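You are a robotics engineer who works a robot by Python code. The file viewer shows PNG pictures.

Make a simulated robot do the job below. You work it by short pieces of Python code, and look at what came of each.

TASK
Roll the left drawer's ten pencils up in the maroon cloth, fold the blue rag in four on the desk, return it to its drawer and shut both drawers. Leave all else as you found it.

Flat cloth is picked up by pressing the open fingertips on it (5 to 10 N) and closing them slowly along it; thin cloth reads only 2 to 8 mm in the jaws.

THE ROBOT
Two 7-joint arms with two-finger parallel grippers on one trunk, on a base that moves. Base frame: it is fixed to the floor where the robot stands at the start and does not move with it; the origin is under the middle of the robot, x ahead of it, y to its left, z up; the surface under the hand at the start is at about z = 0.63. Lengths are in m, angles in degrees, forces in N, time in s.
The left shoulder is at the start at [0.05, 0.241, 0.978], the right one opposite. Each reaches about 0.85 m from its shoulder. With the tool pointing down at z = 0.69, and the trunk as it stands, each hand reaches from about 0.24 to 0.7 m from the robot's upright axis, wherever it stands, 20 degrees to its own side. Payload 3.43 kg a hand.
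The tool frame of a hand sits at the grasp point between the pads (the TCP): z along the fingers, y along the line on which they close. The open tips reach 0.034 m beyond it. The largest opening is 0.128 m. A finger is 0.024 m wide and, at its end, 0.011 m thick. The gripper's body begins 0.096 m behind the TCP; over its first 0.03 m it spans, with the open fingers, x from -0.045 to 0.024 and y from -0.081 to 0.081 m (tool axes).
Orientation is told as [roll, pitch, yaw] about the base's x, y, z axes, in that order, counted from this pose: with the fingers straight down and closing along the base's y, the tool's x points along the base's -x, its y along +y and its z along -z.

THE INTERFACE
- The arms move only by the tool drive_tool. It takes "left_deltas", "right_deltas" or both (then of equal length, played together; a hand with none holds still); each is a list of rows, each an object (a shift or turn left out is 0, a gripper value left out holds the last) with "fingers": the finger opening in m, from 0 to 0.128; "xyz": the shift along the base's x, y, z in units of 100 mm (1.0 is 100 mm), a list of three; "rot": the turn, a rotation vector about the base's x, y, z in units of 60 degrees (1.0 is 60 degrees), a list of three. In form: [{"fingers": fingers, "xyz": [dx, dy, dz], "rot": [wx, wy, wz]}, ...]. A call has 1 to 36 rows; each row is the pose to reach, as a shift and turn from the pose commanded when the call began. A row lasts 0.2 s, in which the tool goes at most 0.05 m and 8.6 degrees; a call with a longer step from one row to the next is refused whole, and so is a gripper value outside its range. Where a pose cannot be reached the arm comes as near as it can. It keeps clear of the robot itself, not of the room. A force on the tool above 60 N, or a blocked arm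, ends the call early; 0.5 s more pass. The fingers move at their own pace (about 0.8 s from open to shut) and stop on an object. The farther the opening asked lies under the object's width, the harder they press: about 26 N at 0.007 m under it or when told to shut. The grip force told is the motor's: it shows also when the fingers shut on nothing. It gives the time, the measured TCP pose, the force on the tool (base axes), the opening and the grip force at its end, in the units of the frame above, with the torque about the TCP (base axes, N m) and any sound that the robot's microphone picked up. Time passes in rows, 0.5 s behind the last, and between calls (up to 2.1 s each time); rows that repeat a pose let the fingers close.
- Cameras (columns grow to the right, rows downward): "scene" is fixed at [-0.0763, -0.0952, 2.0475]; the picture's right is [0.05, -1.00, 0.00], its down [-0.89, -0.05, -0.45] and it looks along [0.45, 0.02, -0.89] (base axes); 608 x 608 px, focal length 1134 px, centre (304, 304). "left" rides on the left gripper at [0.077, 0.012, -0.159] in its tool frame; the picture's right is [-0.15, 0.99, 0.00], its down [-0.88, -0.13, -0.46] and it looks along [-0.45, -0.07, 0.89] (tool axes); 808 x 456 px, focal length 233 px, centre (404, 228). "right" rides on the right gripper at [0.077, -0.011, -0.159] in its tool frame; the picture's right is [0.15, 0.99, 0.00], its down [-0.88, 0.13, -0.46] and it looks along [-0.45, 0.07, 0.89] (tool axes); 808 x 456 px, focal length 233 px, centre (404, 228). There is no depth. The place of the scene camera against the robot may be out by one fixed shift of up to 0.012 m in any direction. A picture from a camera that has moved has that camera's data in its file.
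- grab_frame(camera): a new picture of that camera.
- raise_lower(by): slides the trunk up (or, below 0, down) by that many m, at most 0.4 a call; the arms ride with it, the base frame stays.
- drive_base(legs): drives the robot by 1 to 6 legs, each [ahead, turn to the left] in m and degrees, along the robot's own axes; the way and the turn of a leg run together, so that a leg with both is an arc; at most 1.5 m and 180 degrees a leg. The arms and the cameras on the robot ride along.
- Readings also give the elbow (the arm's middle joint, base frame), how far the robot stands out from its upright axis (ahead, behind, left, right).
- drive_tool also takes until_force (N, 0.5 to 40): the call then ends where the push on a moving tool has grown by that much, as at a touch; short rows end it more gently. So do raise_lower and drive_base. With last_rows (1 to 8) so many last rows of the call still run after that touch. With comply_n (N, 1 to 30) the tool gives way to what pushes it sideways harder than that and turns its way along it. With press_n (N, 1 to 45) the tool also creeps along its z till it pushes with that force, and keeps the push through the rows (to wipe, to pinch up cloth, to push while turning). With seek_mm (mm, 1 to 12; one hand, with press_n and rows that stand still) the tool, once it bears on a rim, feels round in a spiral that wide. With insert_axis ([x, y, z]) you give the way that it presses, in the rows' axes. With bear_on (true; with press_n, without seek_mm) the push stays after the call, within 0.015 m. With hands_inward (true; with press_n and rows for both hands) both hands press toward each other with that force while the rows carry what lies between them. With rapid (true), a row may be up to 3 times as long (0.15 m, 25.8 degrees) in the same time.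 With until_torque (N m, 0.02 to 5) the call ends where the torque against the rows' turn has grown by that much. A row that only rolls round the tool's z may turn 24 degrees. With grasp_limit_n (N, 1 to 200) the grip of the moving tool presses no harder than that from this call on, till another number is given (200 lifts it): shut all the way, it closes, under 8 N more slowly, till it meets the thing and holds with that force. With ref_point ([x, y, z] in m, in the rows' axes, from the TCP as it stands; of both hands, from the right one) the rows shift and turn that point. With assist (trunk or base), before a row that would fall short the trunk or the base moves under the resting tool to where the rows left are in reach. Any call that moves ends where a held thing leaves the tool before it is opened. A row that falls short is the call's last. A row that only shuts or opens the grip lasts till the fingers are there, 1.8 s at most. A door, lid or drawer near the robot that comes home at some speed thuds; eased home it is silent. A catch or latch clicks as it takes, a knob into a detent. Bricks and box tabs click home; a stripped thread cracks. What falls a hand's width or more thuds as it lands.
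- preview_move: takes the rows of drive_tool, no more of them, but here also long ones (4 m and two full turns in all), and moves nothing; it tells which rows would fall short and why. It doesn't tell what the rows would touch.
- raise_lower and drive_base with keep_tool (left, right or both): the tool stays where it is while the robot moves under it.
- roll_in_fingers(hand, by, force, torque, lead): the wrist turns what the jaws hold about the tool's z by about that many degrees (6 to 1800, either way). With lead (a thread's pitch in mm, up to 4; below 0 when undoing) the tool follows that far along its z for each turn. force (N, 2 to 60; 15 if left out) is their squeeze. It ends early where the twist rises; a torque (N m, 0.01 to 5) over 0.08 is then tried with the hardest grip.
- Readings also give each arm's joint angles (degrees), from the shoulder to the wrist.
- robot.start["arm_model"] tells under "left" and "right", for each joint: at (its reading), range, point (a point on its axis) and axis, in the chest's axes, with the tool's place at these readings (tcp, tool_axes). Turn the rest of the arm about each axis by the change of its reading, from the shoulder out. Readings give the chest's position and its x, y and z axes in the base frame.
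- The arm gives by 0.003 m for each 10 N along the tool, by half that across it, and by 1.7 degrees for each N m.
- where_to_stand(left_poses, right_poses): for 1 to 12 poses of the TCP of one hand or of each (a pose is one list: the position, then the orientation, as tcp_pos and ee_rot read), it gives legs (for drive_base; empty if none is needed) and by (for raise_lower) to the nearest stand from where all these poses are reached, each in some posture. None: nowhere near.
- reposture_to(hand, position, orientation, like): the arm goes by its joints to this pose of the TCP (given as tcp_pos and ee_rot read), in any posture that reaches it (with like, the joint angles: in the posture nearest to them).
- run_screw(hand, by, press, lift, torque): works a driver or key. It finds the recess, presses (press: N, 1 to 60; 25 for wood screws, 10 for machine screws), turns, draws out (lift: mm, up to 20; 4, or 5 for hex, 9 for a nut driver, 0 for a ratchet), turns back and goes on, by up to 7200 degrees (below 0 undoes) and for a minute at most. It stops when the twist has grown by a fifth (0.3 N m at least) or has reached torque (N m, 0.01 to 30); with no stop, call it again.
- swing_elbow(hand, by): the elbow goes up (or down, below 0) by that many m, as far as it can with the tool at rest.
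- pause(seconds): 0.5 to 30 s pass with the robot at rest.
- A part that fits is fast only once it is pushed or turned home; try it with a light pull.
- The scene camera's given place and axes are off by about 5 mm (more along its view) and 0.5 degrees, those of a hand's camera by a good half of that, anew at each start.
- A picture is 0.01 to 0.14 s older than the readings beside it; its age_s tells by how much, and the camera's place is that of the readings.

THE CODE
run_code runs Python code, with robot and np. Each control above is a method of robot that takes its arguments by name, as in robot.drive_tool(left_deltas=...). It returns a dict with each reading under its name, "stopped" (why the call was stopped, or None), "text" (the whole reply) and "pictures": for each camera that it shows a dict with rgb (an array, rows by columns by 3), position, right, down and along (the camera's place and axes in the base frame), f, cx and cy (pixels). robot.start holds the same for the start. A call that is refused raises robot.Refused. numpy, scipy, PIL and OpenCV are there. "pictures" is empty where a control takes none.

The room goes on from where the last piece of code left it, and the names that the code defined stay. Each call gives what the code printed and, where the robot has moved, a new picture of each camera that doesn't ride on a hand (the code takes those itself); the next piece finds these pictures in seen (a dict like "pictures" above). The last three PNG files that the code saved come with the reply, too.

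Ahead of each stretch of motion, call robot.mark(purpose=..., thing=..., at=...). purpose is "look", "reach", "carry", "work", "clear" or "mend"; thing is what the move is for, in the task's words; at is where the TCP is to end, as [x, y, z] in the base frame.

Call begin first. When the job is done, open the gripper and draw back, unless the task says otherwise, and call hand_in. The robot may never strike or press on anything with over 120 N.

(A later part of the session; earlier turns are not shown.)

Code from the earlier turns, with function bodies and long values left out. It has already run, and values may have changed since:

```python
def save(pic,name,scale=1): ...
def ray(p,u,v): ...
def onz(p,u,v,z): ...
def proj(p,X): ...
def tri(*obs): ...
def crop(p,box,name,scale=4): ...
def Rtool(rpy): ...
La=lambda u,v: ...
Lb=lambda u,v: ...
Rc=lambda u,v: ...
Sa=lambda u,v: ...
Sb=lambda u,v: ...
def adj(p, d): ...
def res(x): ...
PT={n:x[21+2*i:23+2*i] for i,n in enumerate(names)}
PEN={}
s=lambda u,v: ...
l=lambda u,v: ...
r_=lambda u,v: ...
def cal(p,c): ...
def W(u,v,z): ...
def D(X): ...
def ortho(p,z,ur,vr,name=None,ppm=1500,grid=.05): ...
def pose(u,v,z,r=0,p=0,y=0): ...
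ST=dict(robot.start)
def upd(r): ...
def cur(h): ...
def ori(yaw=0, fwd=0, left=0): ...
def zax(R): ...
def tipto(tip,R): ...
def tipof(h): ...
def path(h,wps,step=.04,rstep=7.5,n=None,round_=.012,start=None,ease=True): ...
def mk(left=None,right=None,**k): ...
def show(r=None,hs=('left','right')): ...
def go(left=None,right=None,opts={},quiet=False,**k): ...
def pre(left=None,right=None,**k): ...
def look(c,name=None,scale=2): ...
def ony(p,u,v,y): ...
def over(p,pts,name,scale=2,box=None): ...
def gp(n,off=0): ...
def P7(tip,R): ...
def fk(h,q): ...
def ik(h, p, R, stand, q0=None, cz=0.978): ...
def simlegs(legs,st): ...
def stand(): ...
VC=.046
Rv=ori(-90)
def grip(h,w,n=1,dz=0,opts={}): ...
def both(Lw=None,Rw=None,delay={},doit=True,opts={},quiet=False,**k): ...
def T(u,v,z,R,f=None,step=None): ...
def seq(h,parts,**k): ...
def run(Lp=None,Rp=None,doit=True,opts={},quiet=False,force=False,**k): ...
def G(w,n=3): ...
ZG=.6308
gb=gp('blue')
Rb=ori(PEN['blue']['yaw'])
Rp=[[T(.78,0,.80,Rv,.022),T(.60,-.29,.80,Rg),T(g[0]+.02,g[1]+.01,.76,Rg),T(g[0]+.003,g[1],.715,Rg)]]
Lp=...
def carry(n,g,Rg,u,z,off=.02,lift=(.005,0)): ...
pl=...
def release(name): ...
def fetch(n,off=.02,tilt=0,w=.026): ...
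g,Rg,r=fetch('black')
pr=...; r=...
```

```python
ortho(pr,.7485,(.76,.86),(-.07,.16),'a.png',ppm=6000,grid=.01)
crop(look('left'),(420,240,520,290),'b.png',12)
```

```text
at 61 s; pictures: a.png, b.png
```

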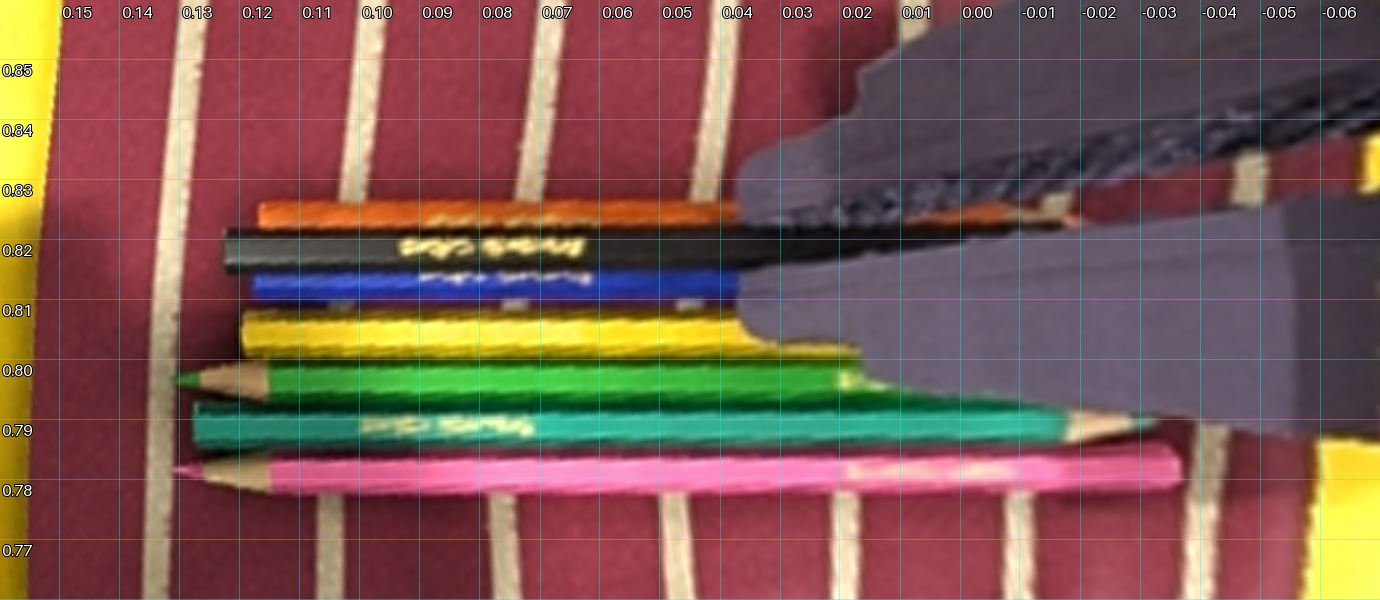

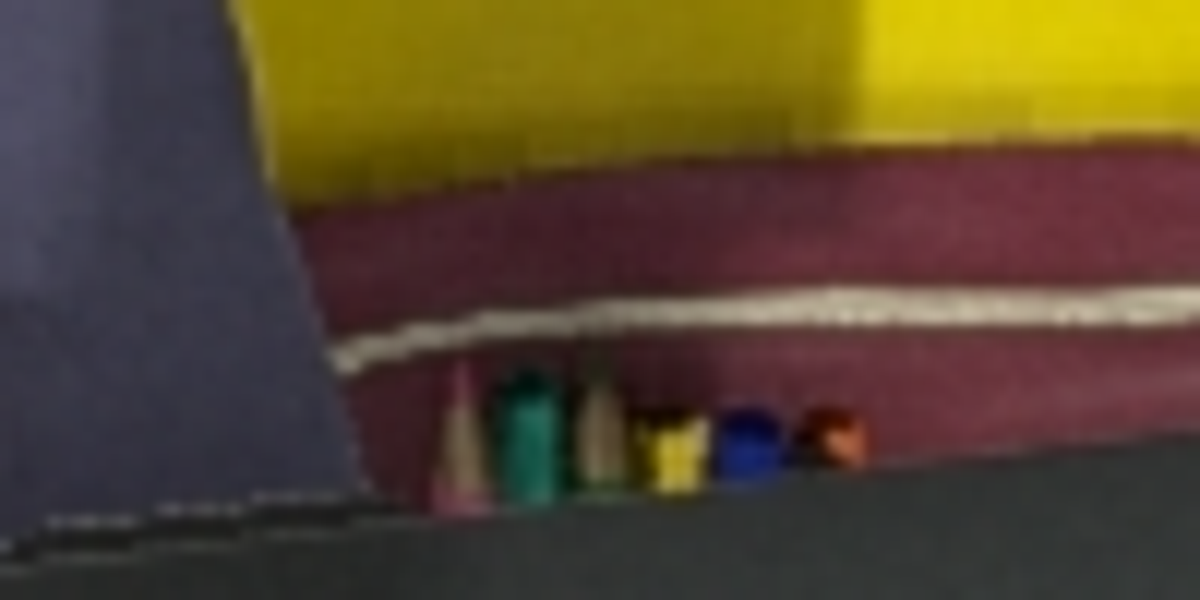

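```python
pr=release('black');ortho(pr,.7485,(.76,.86),(-.07,.16),'a.png',ppm=6000,grid=.01)
g,Rg,r=fetch('purple')
if r and ST['right_width']>.004:
    r=carry('purple',g,Rg,.8005,.760)
    pr=look('right');ortho(pr,.7485,(.76,.86),(-.07,.16),'b.png',ppm=6000,grid=.01)
```

```text
right tip(uvz) [ 0.5714 -0.2199  0.6307] rot [0.1, -0.2, -93.7] F [-1.7, -1.7, 0.4] w 0.0064 g 26.3 elbow [0.494, -0.393, 0.949] q [77.9, 68.7, -93.4, 130.1, -103.0, 81.8, -13.6]
["right joints allow a turn about the tool's z of: [180.0, -160.0]"] t 67.8 base [0.2231, 0.0904, 10.4] chest z 0.9773
right tip(uvz) [0.8004 0.0263 0.7596] rot [0.2, 0.1, -80.2] F [-1.2, 0.0, 0.1] w 0.0064 g 25.6 elbow [0.624, -0.089, 1.0] q [93.9, 4.6, -86.1, 55.9, -89.2, 95.4, -38.2]
["right joints allow a turn about the tool's z of: [210.0, -130.0]"] t 71.8 base [0.2231, 0.0904, 10.4] chest z 0.9776
at 72 s; pictures: scene, a.png, b.png
```

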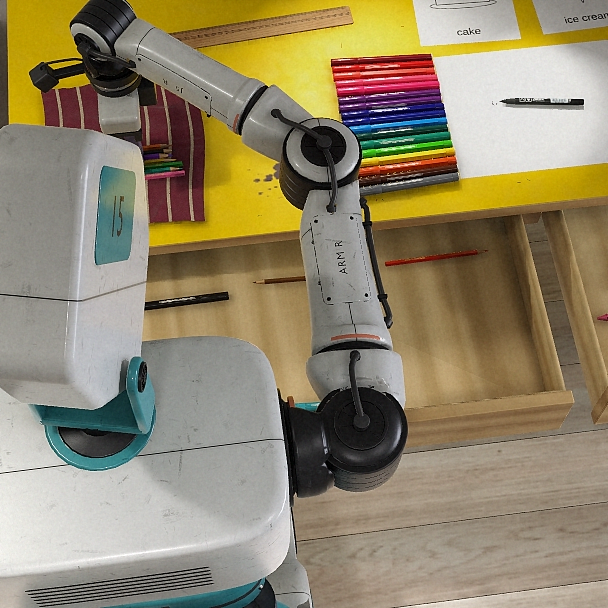

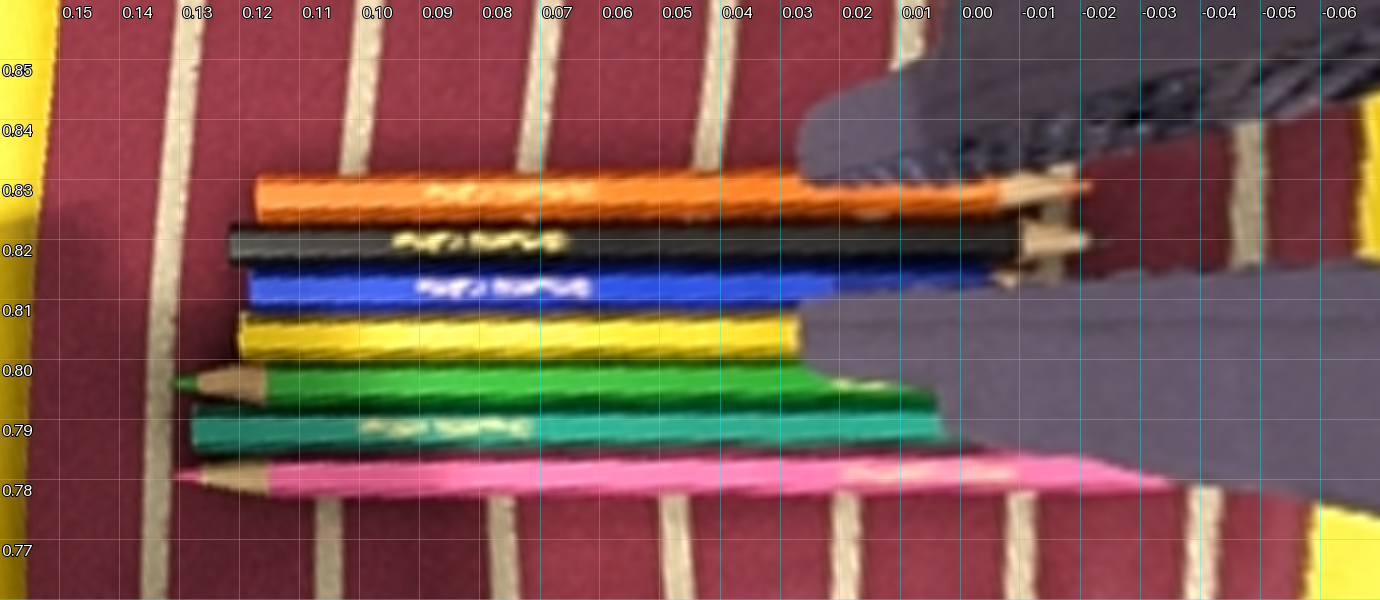

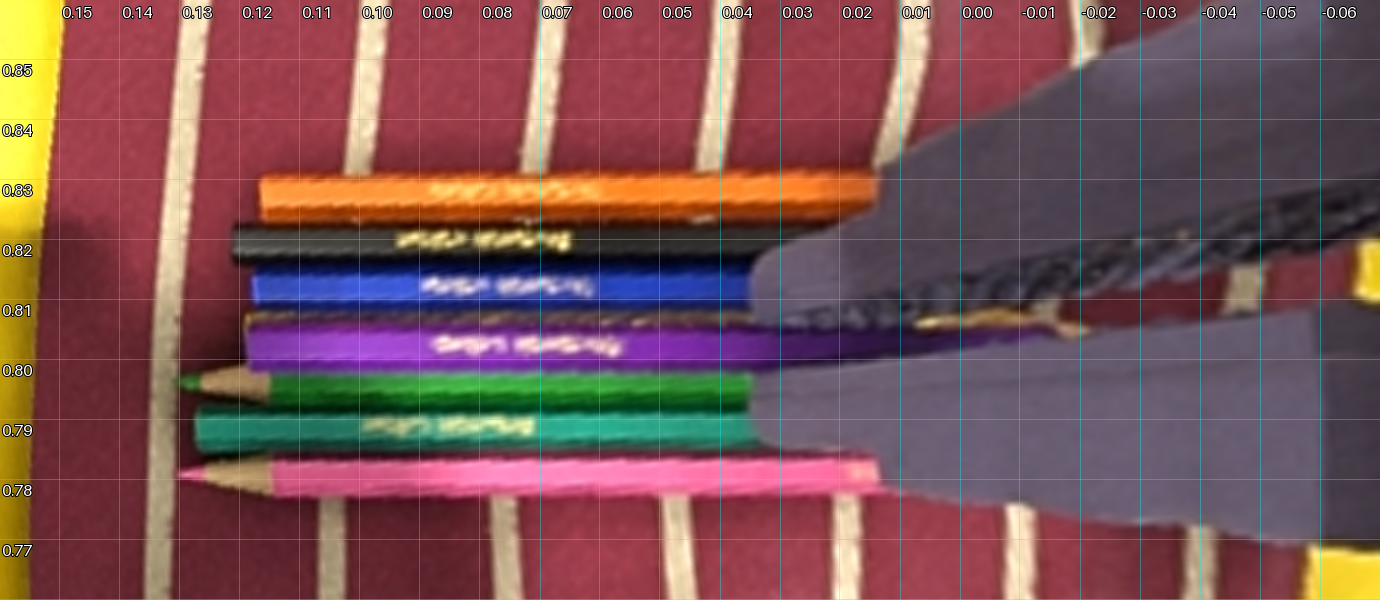

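```python
r=run(None,[[T(.8003,VC-.02,.7533,Rv,None,.01)],G(.014,3),[T(.8003,VC-.02,.785,Rv,None,.02)]],quiet=True,ease=False)
pr=look('right');ortho(pr,.7485,(.76,.86),(-.07,.16),'a.png',ppm=6000,grid=.01)
def fetch_t(n,tilt,du,w=.02,off=.02):
    g=gp(n,off)+[du,0];Rg=ori(PEN[n]['yaw'],tilt);p=D(tipof('right'));k=np.tan(np.radians(tilt))
    robot.mark(purpose='reach',thing=n+' pencil',at=tipto(W(*g,ZG),Rg).tolist())
    r=run(None,[[T(p[0]-.012,p[1]-.03,.805,Rv,w),T(g[0]-.025,g[1]+.04,.80,Rg),T(g[0]-.11*k-.012,g[1],.74,Rg),T(g[0]-.035*k,g[1],.665,Rg,None,.03)]])
    return g,Rg,r
g,Rg,r=fetch_t('brown',10,-.002)
pr=look('right');over(pr,[np.r_[PT['brown_t'],.6337],np.r_[PT['brown_e'],.6337],W(*g,.6337)],'b.png',4,(304,30,604,310))
```

```text
right tip(uvz) [ 0.6461 -0.2034  0.6644] rot [10.2, 0.7, -82.0] F [0.1, -1.8, 0.4] w 0.0204 g 0.0 elbow [0.516, -0.377, 0.952] q [80.4, 63.9, -89.0, 125.9, -106.9, 81.4, -24.5]
["right joints allow a turn about the tool's z of: [200.0, -150.0]"] t 76.8 base [0.2231, 0.0904, 10.4] chest z 0.9776
at 77 s; pictures: scene, a.png, b.png
```

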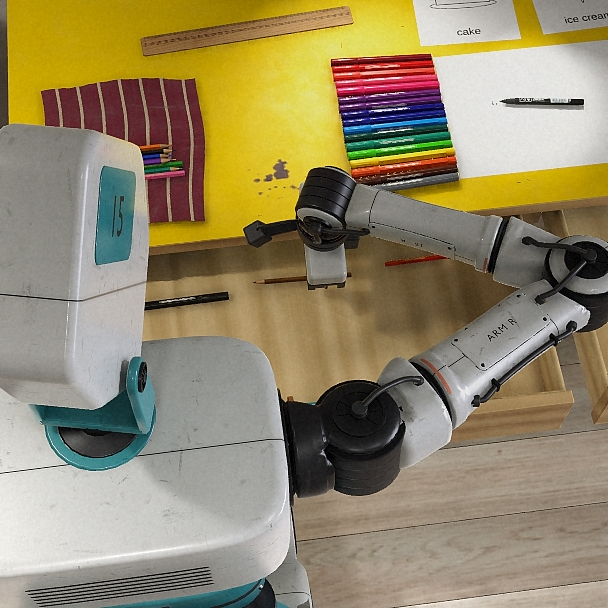

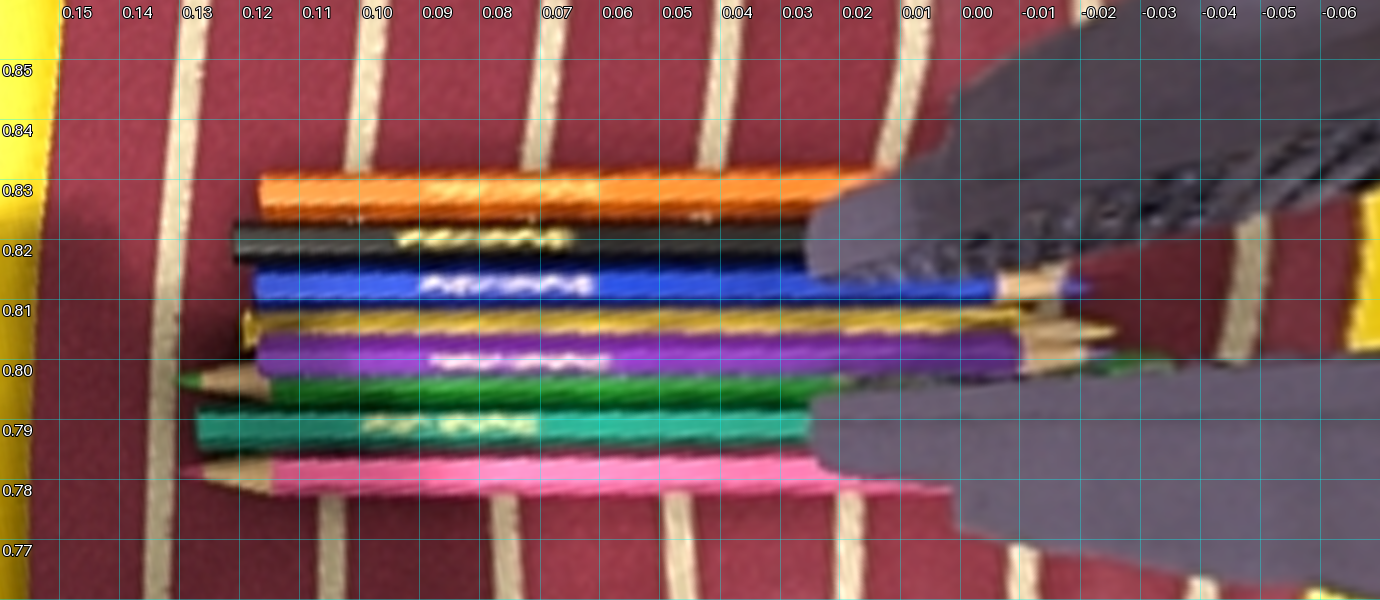

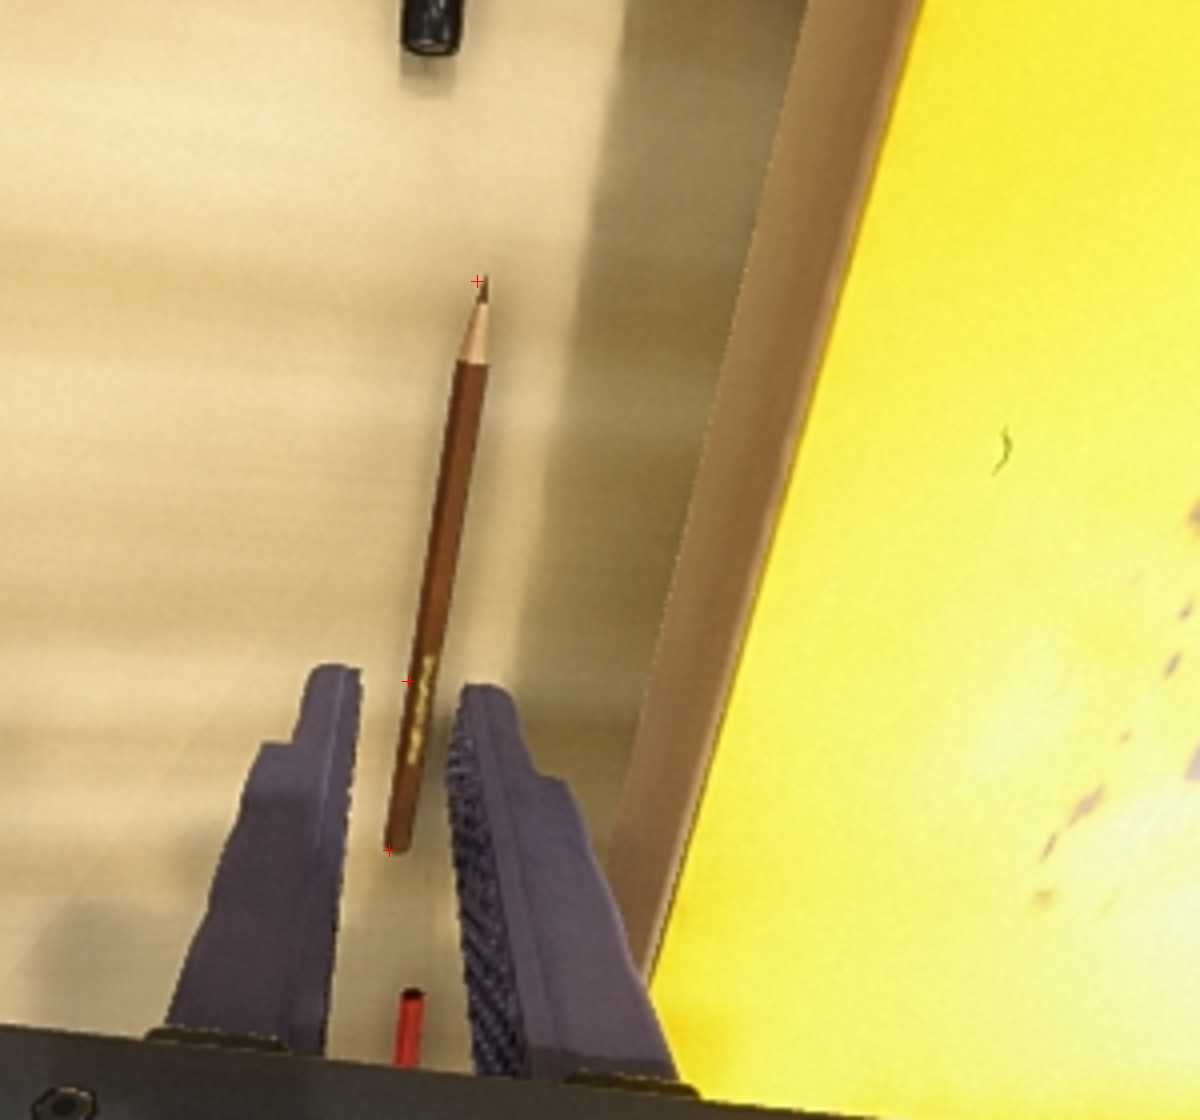

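```python
print('edge',[D(onz(pr,304+a/4,30+b/4,.74)).round(4) for a,b in ((917,0),(648,990))])
g=g+[.0012,0]
r=run(None,[[T(g[0]-.001,g[1],.642,Rg,None,.018),T(*g,.6325,Rg,None,.008)],G(0,3)])
def carry_t(n,g,Rg,tilt,u,z,off=.02):
    k=np.tan(np.radians(tilt))
    Rp=[[T(g[0]-.02*k-.004,g[1],.652,Rg,None,.015),T(g[0]-.11*k-.012,g[1],.74,Rg,None,.03),T(g[0]-.11*k,g[1]+.02,.795,Rg),T(u-.03,-.10,.812,Rv),T(u-.001,VC-off-.01,z+.04,Rv),T(u,VC-off,z+.02,Rv),T(u,VC-off,z,Rv,None,.02)]]
    robot.mark(purpose='carry',thing=n+' pencil',at=tipto(W(u,VC-off,z),Rv).tolist())
    return run(None,Rp)
pr=look('right');crop(pr,(334,80,510,280),'a.png',4)
if r and ST['right_width']>.004:
    r=carry_t('brown',g,Rg,10,.808,.760)
    pr=look('right');ortho(pr,.7485,(.76,.86),(-.07,.16),'b.png',ppm=6000,grid=.01)
```

```text
edge [array([ 0.674 , -0.0899,  0.74  ]), array([ 0.6747, -0.2168,  0.74  ])]
right tip(uvz) [ 0.6555 -0.2038  0.6338] rot [10.2, 0.2, -82.0] F [0.7, -0.2, 4.1] w 0.0056 g 26.3 elbow [0.522, -0.37, 0.944] q [78.0, 61.8, -92.4, 122.5, -111.1, 77.7, -24.5]
["right joints allow a turn about the tool's z of: [200.0, -150.0]"] t 78.9 base [0.2232, 0.0904, 10.4] chest z 0.9789
right tip(uvz) [0.8075 0.0258 0.7594] rot [-0.2, 0.0, -80.0] F [-1.9, -1.3, 1.8] w 0.0056 g 25.8 elbow [0.622, -0.081, 0.999] q [93.6, 3.1, -85.6, 52.0, -89.8, 95.9, -40.6]
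["right joints allow a turn about the tool's z of: [210.0, -130.0]"] t 82.7 base [0.2231, 0.0904, 10.4] chest z 0.9777
at 83 s; pictures: scene, a.png, b.png
```

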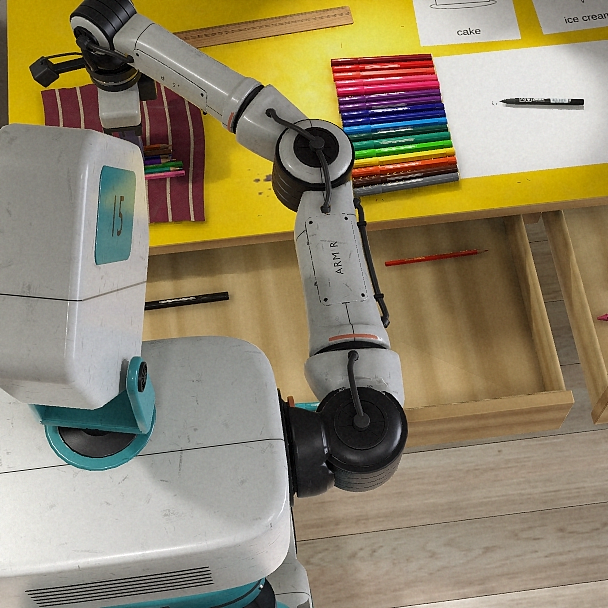

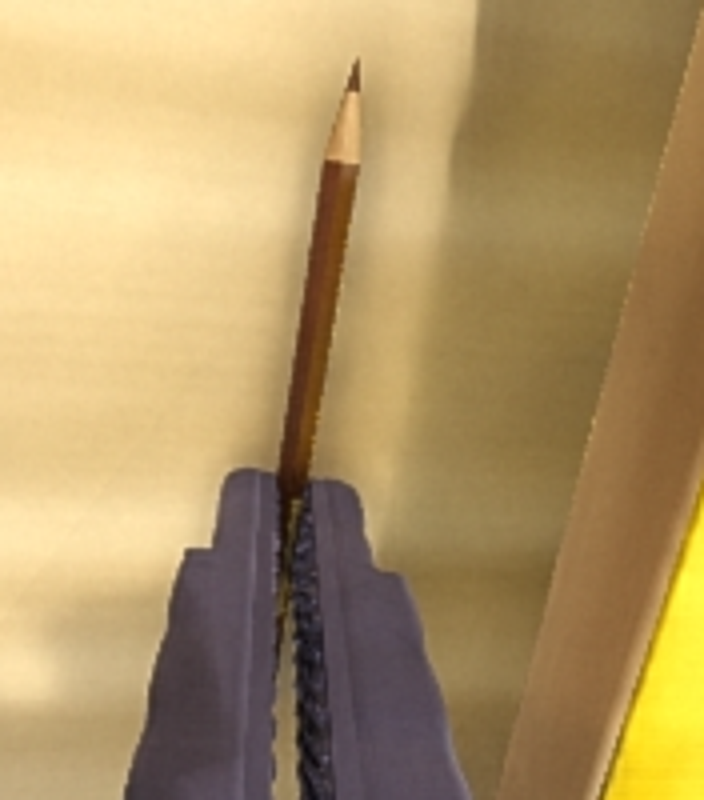

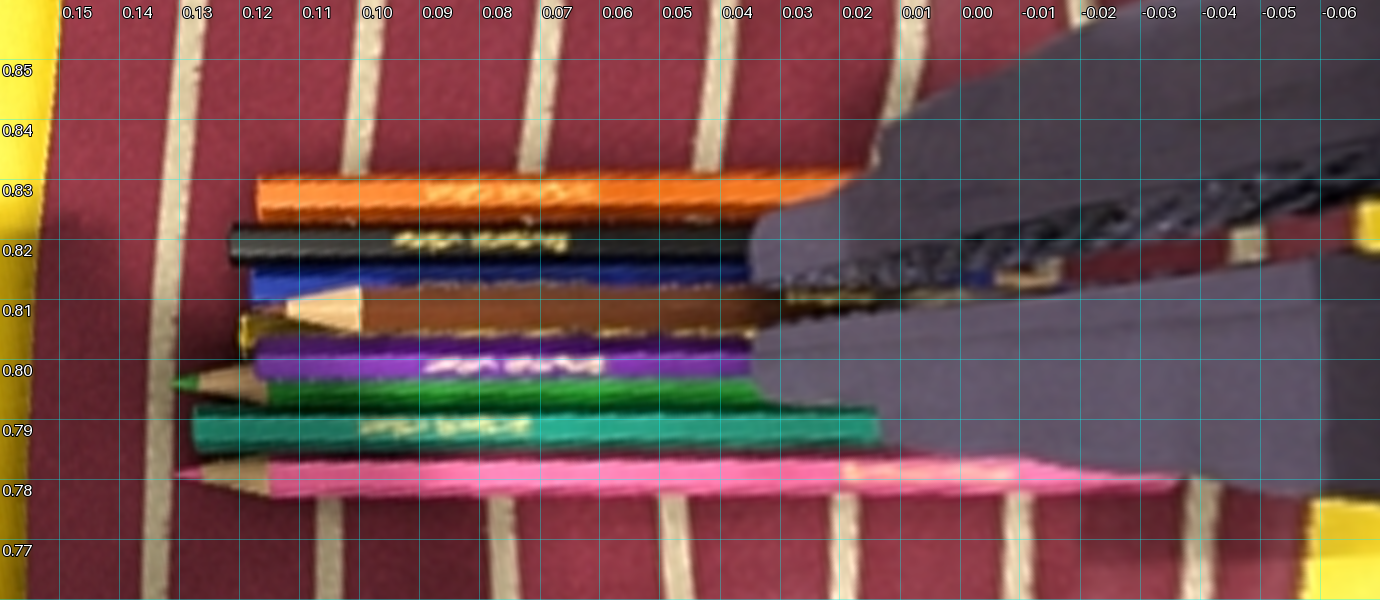

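```python
pr=release('brown');ortho(pr,.7485,(.76,.86),(-.07,.16),'a.png',ppm=6000,grid=.01)
g,Rg,r=fetch_t('red',15,-.001,w=.018,off=.01)
pr=look('right');over(pr,[np.r_[PT['red_t'],.6337],np.r_[PT['red_e'],.6337],W(*g,.6337)],'b.png',4,(304,30,604,310))
```

```text
right tip(uvz) [ 0.655  -0.3873  0.6648] rot [15.0, -0.2, -79.3] F [-0.8, -0.6, 0.3] w 0.0176 g 0.1 elbow [0.394, -0.44, 0.974] q [78.5, 89.7, -88.5, 115.8, -101.7, 67.7, -62.2]
["right joints allow a turn about the tool's z of: [230.0, -110.0]"] t 88.4 base [0.2231, 0.0904, 10.4] chest z 0.9776
at 88 s; pictures: scene, a.png, b.png
```

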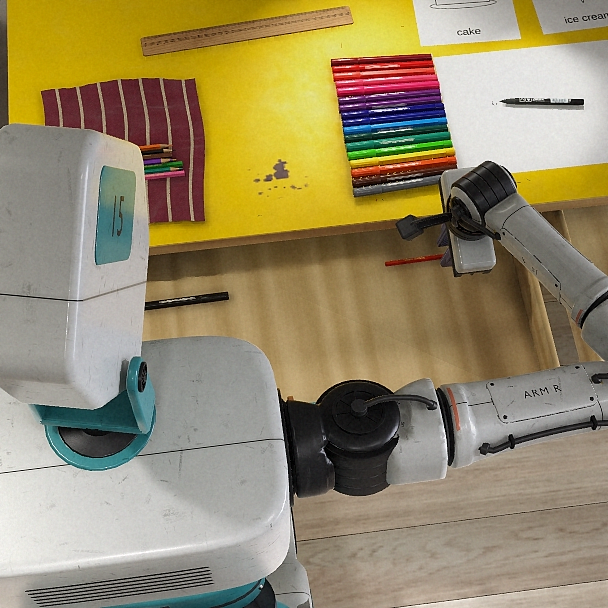

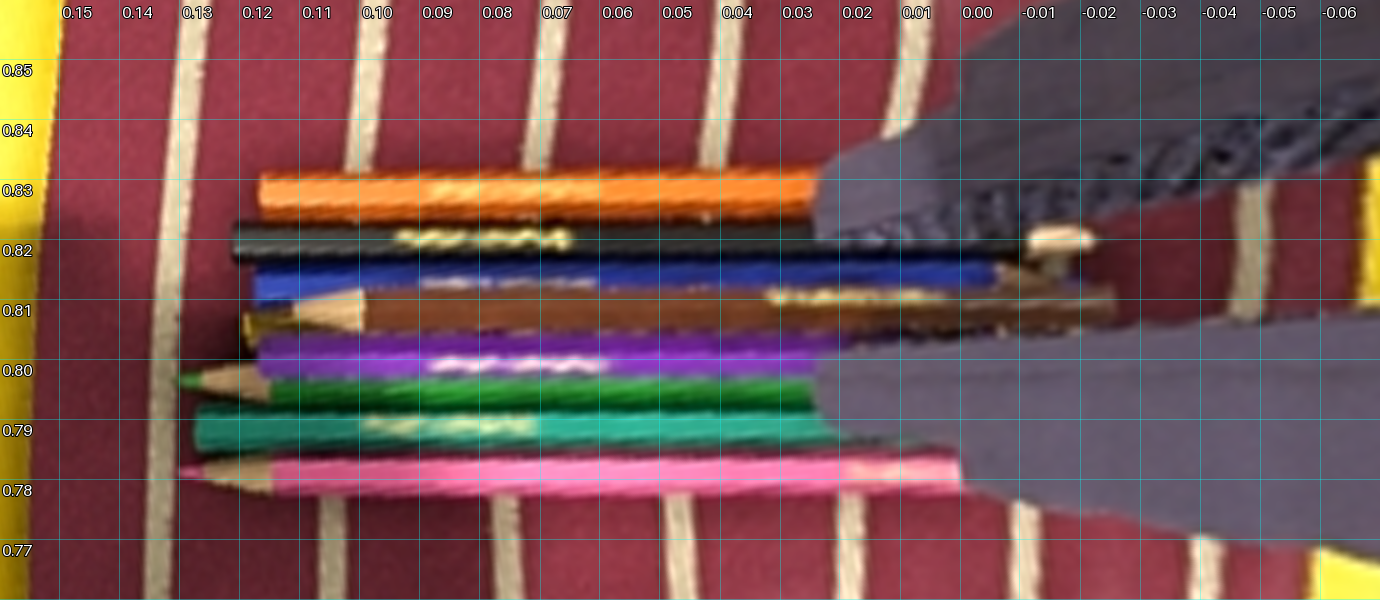

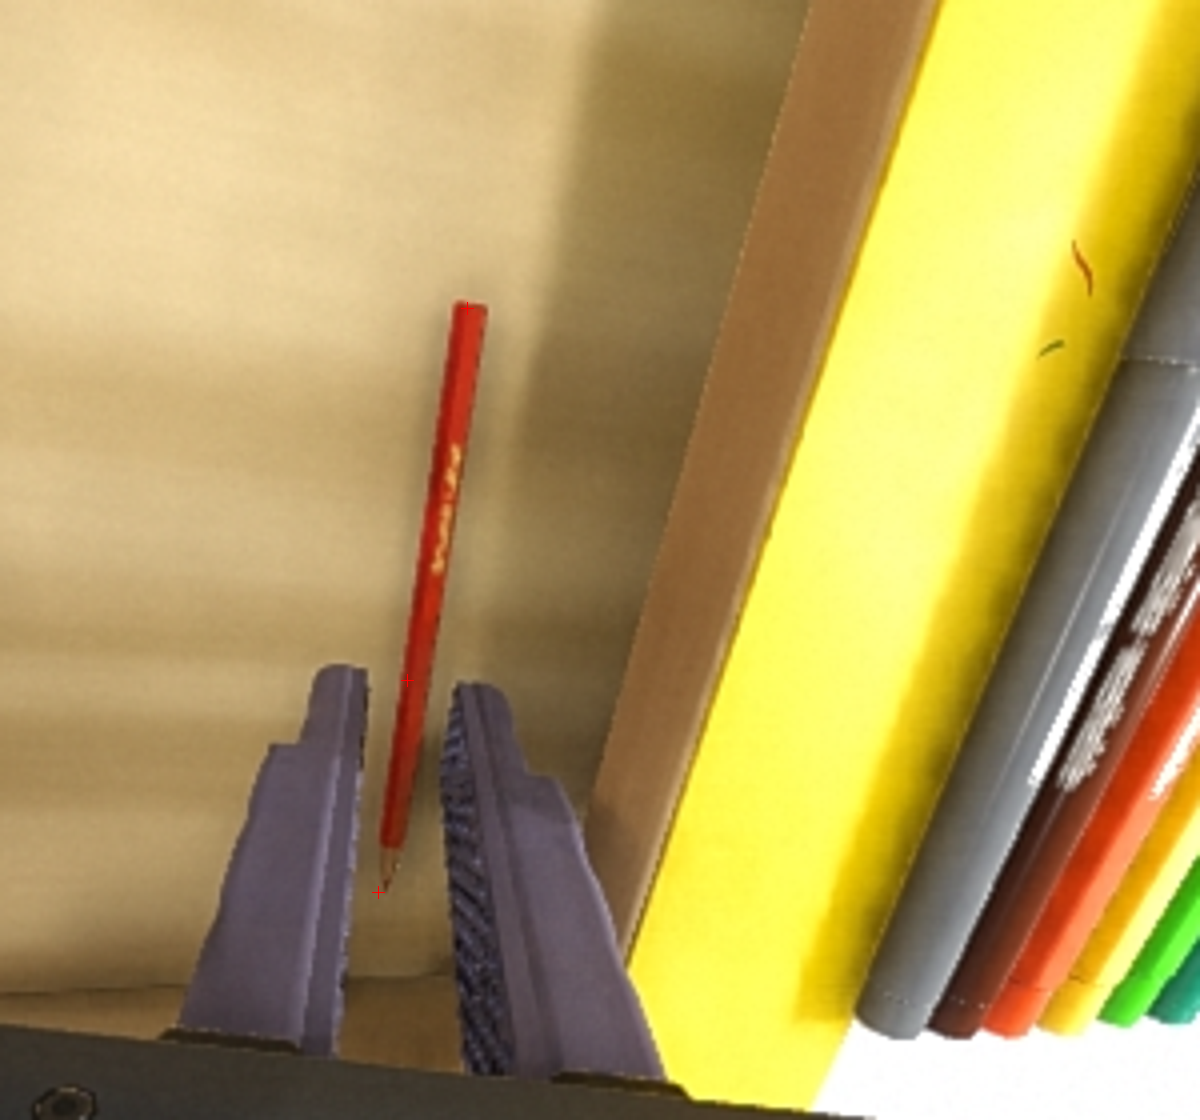

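```python
g=g+[.0008,0]
r=run(None,[[T(g[0]-.002,g[1],.643,Rg,None,.018),T(*g,.6332,Rg,None,.008)],G(0,3)])
pr=look('right');crop(pr,(334,80,510,280),'a.png',4)
if r and ST['right_width']>.0045:
    r=carry_t('red',g,Rg,15,.7930,.760,off=.01)
    pr=look('right');ortho(pr,.7485,(.76,.86),(-.07,.16),'b.png',ppm=6000,grid=.01)
```

```text
right tip(uvz) [ 0.6667 -0.3874  0.6366] rot [15.3, -0.2, -78.8] F [-0.8, -0.9, 5.1] w 0.0 g 20.6 elbow [0.408, -0.436, 0.968] q [75.5, 86.9, -90.3, 112.3, -103.9, 63.0, -62.2]
["right joints allow a turn about the tool's z of: [230.0, -110.0]"] t 90.7 base [0.2232, 0.0904, 10.4] chest z 0.9776
at 91 s; pictures: scene, a.png
```

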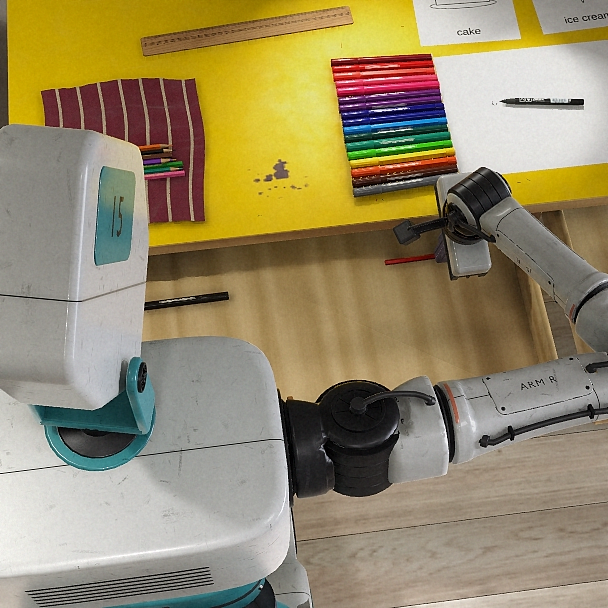

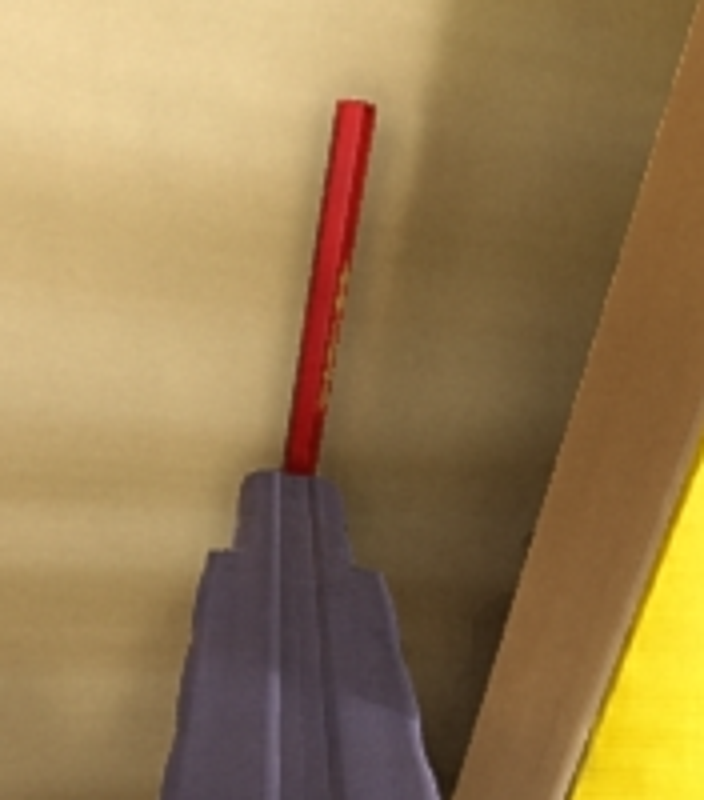

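```python
p=D(tipof('right'));R8=ori(-89,6)
robot.mark(purpose='mend',thing='red pencil',at=tipto(W(p[0]-.024,p[1],.65),R8).tolist())
r=run(None,[[T(p[0]-.024,p[1],p[2]+.0012,R8,None,.006)],[T(p[0]-.024,p[1],p[2]+.018,R8,None,.01)],G(.022,2)],ease=False)
pr=look('right');crop(pr,(304,60,560,290),'a.png',4);ortho(pr,.6337,(.6,.7),(-.47,-.28),'b.png',ppm=6000,grid=.01)
```

```text
right tip(uvz) [ 0.6417 -0.3881  0.652 ] rot [5.8, -0.2, -78.8] F [-0.9, -0.5, -0.3] w 0.022 g 0.1 elbow [0.42, -0.432, 0.968] q [77.7, 84.5, -87.5, 109.7, -97.1, 76.0, -65.0]
["right joints allow a turn about the tool's z of: [230.0, -100.0]"] t 92.8 base [0.2231, 0.0904, 10.4] chest z 0.9776
at 93 s; pictures: scene, a.png, b.png
```

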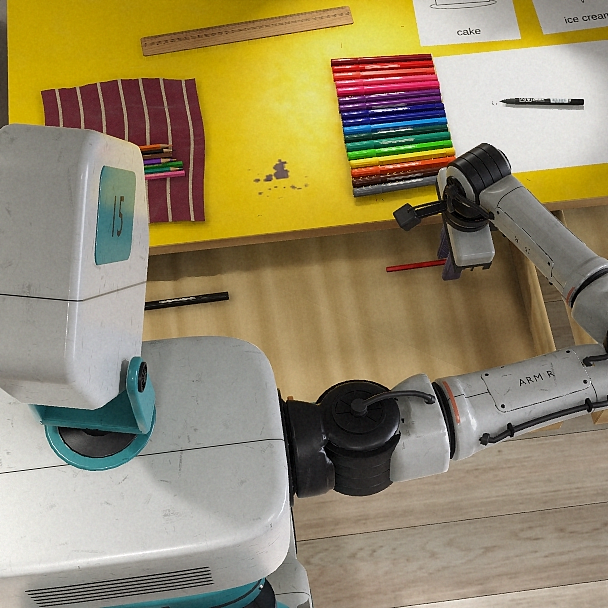

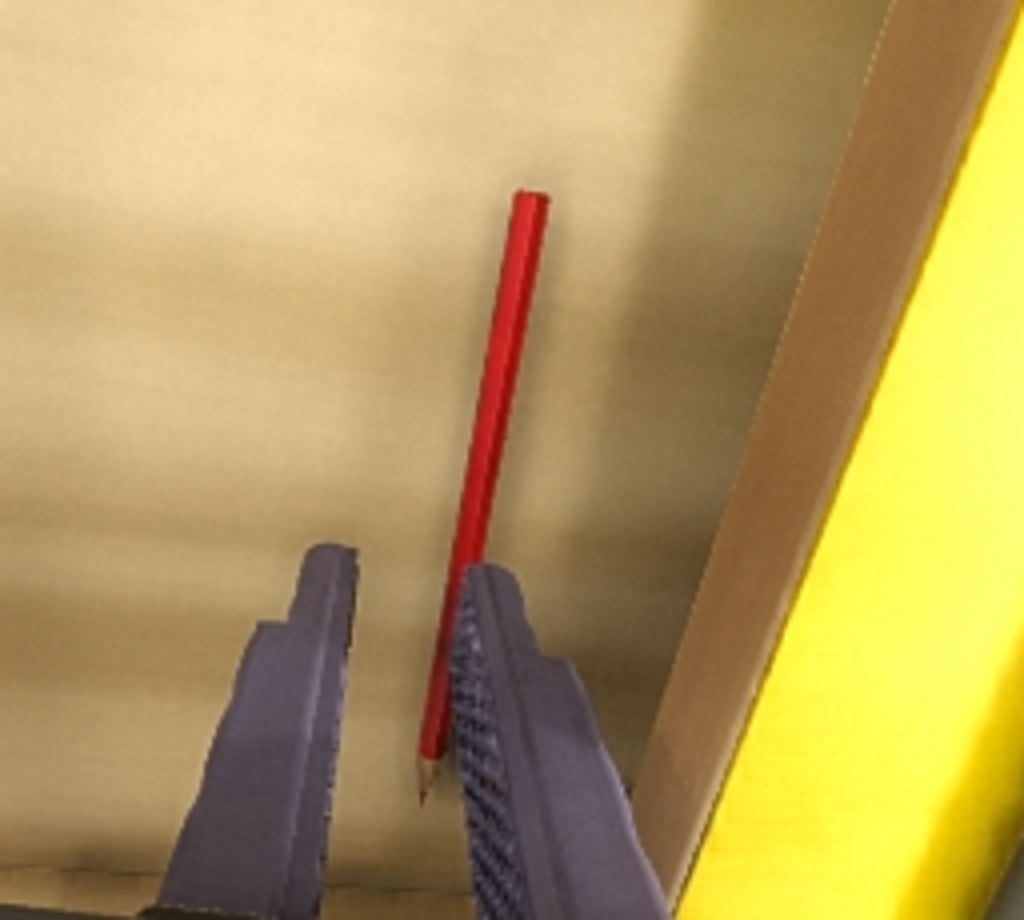

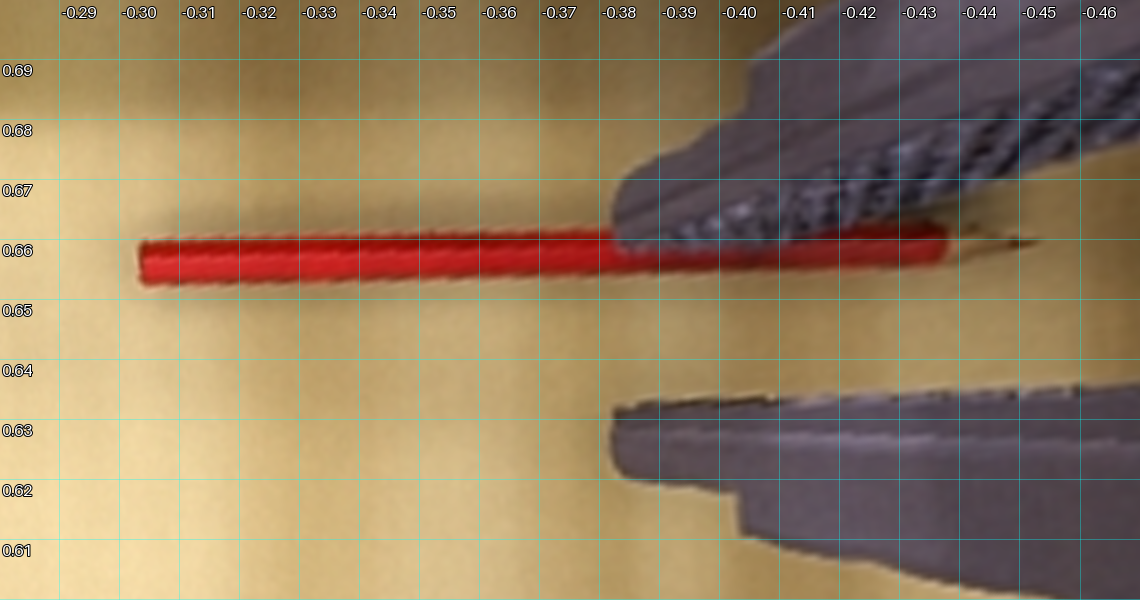

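```python
g=np.array([.6557,-.388]);Rg=ori(-88.8,8)
robot.mark(purpose='mend',thing='red pencil',at=tipto(W(*g,ZG),Rg).tolist())
r=run(None,[[T(g[0]-.001,g[1],.644,Rg,.018,.008),T(*g,.6312,Rg,None,.007)],G(0,3)],round_=.003)
if r and ST['right_width']>.0045:
    r=carry_t('red',g,Rg,8,.7930,.760,off=.01)
pr=look('right');ortho(pr,.7485,(.76,.86),(-.07,.16),'b.png',ppm=6000,grid=.01);save(pr,'r.png',2)
```

```text
right tip(uvz) [ 0.6562 -0.3885  0.6318] rot [8.1, -0.2, -79.0] F [-1.6, -0.4, 3.3] w 0.0056 g 26.0 elbow [0.428, -0.429, 0.968] q [81.0, 83.0, -95.0, 107.9, -99.1, 69.9, -64.3]
["right joints allow a turn about the tool's z of: [230.0, -100.0]"] t 95.3 base [0.2231, 0.0904, 10.4] chest z 0.9782
right tip(uvz) [0.7932 0.0362 0.759 ] rot [-0.1, -0.1, -79.9] F [0.0, -0.8, 0.3] w 0.0056 g 25.5 elbow [0.623, -0.084, 1.002] q [94.3, 3.6, -87.0, 56.4, -88.2, 95.2, -36.9]
["right joints allow a turn about the tool's z of: [210.0, -130.0]"] t 100.0 base [0.2231, 0.0904, 10.4] chest z 0.9779
at 100 s; pictures: scene, b.png, r.png
```

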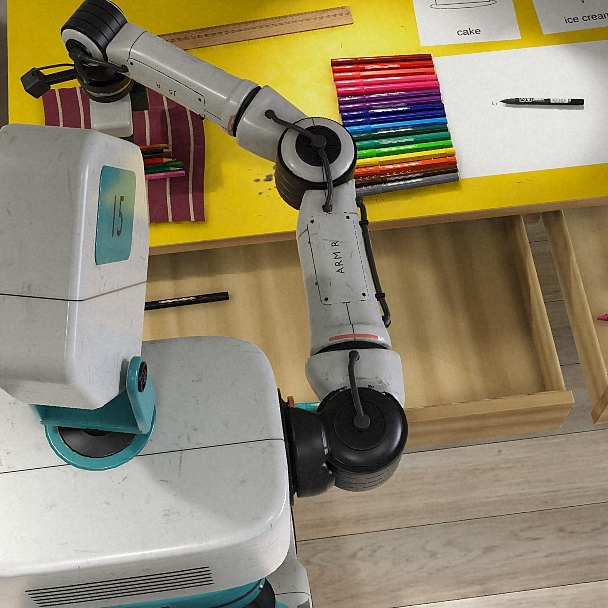

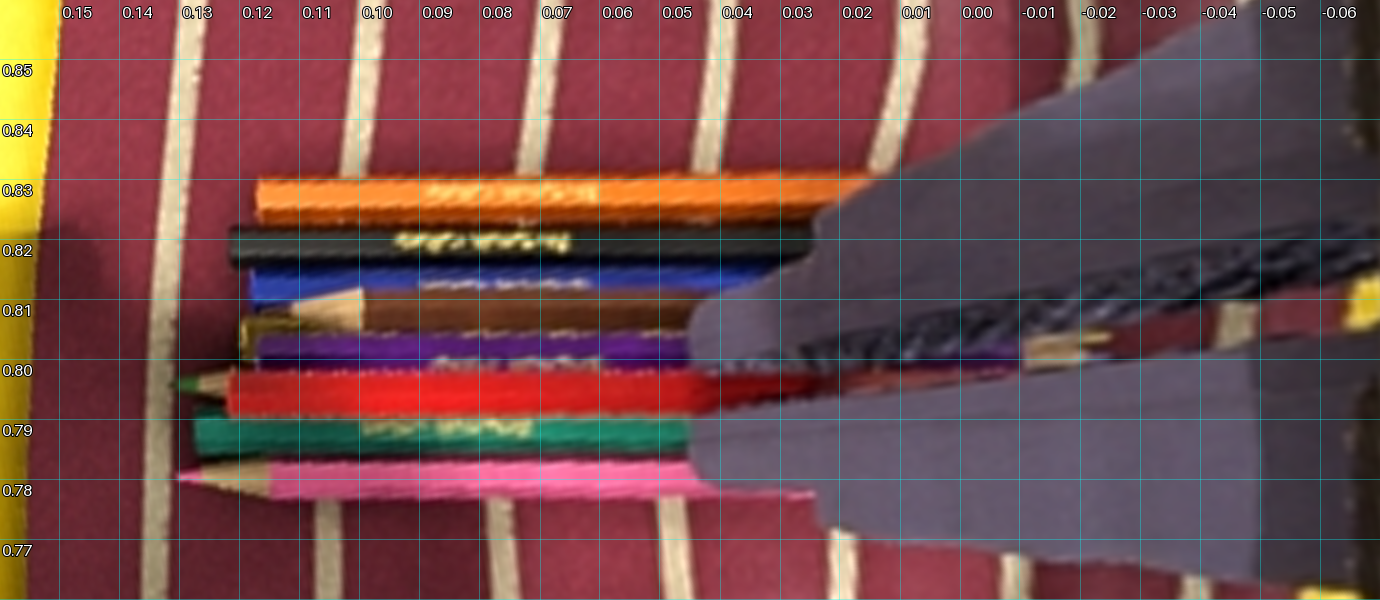

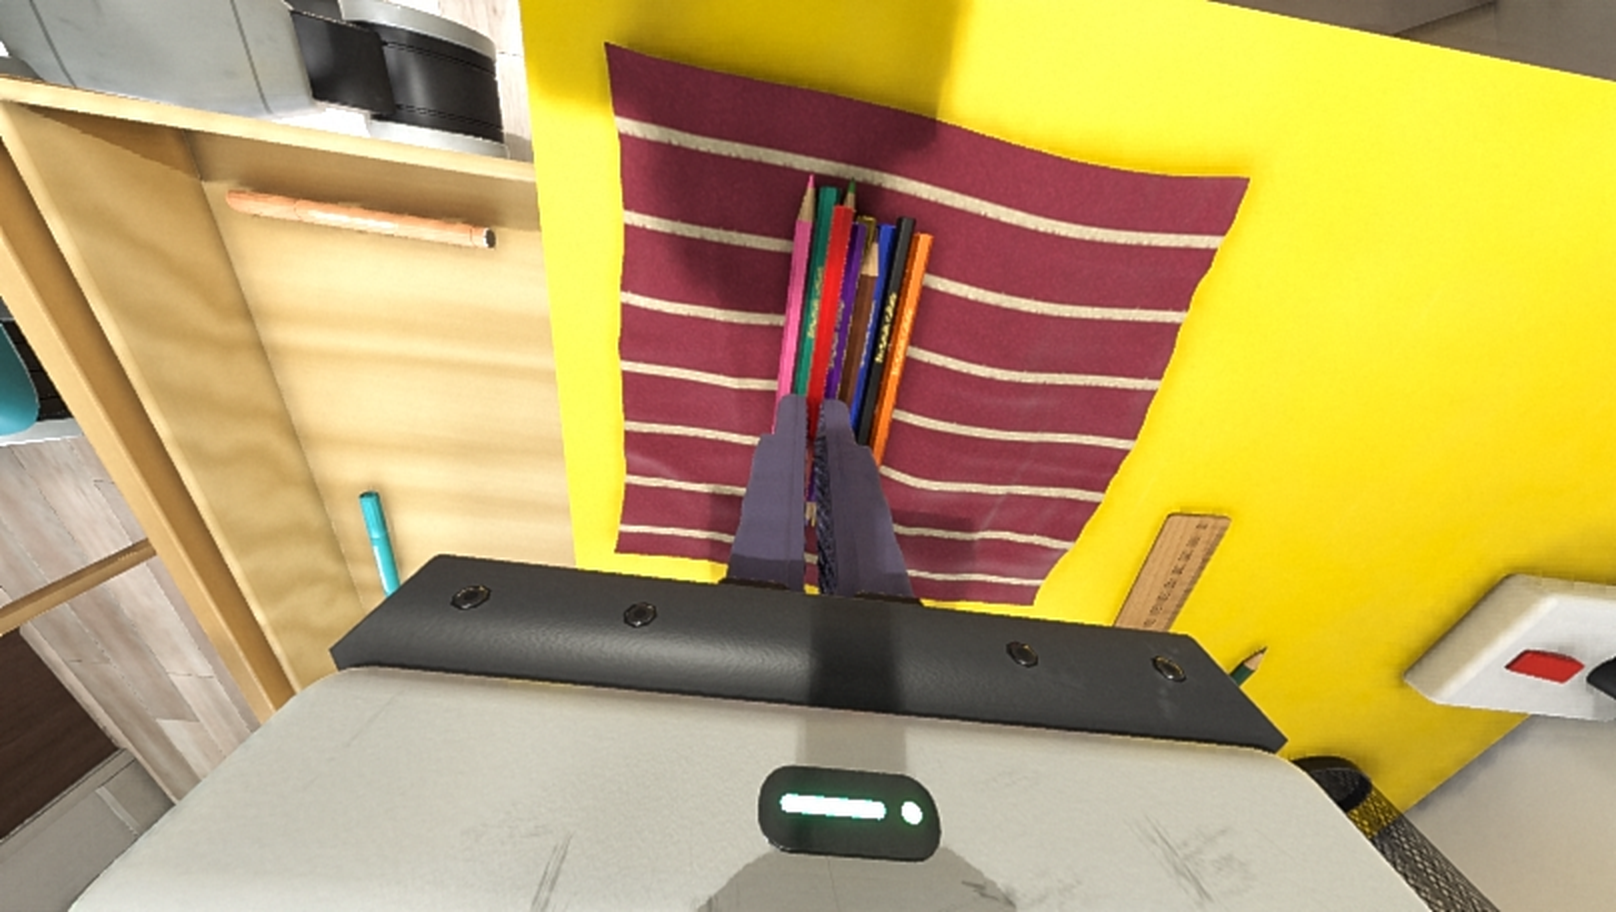

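```python
pr=release('red');ortho(pr,.745,(.68,.96),(-.09,.18),'b.png',ppm=4000,grid=.02)
for vl,vr,tl2,tr2 in ((.122,-.032,0,0),(.128,-.036,0,0),(.122,-.032,-4,4),(.122,-.032,-8,8)):
    RL=ori(-90,0,tl2);RR=ori(-90,0,tr2)
    print(vl,vr,tl2,tr2)
    run([[T(.73,vl+.01,.79,RL,.036),T(.73,vl,.755,RL)],[T(.83,vl,.77,RL)]],[[T(.73,vr,.79,RR,.036),T(.725,vr,.755,RR)],[T(.83,vr,.77,RR)]],doit=False)
```

```text
0.122 -0.032 0 0
PREVIEW {'left': 12, 'right': 11} every row is in reach
0.128 -0.036 0 0
PREVIEW {'left': 12, 'right': 11} every row is in reach
0.122 -0.032 -4 4
PREVIEW {'left': 12, 'right': 11} every row is in reach
0.122 -0.032 -8 8
PREVIEW {'left': 12, 'right': 11} every row is in reach
at 102 s; pictures: scene, a.png, b.png
```

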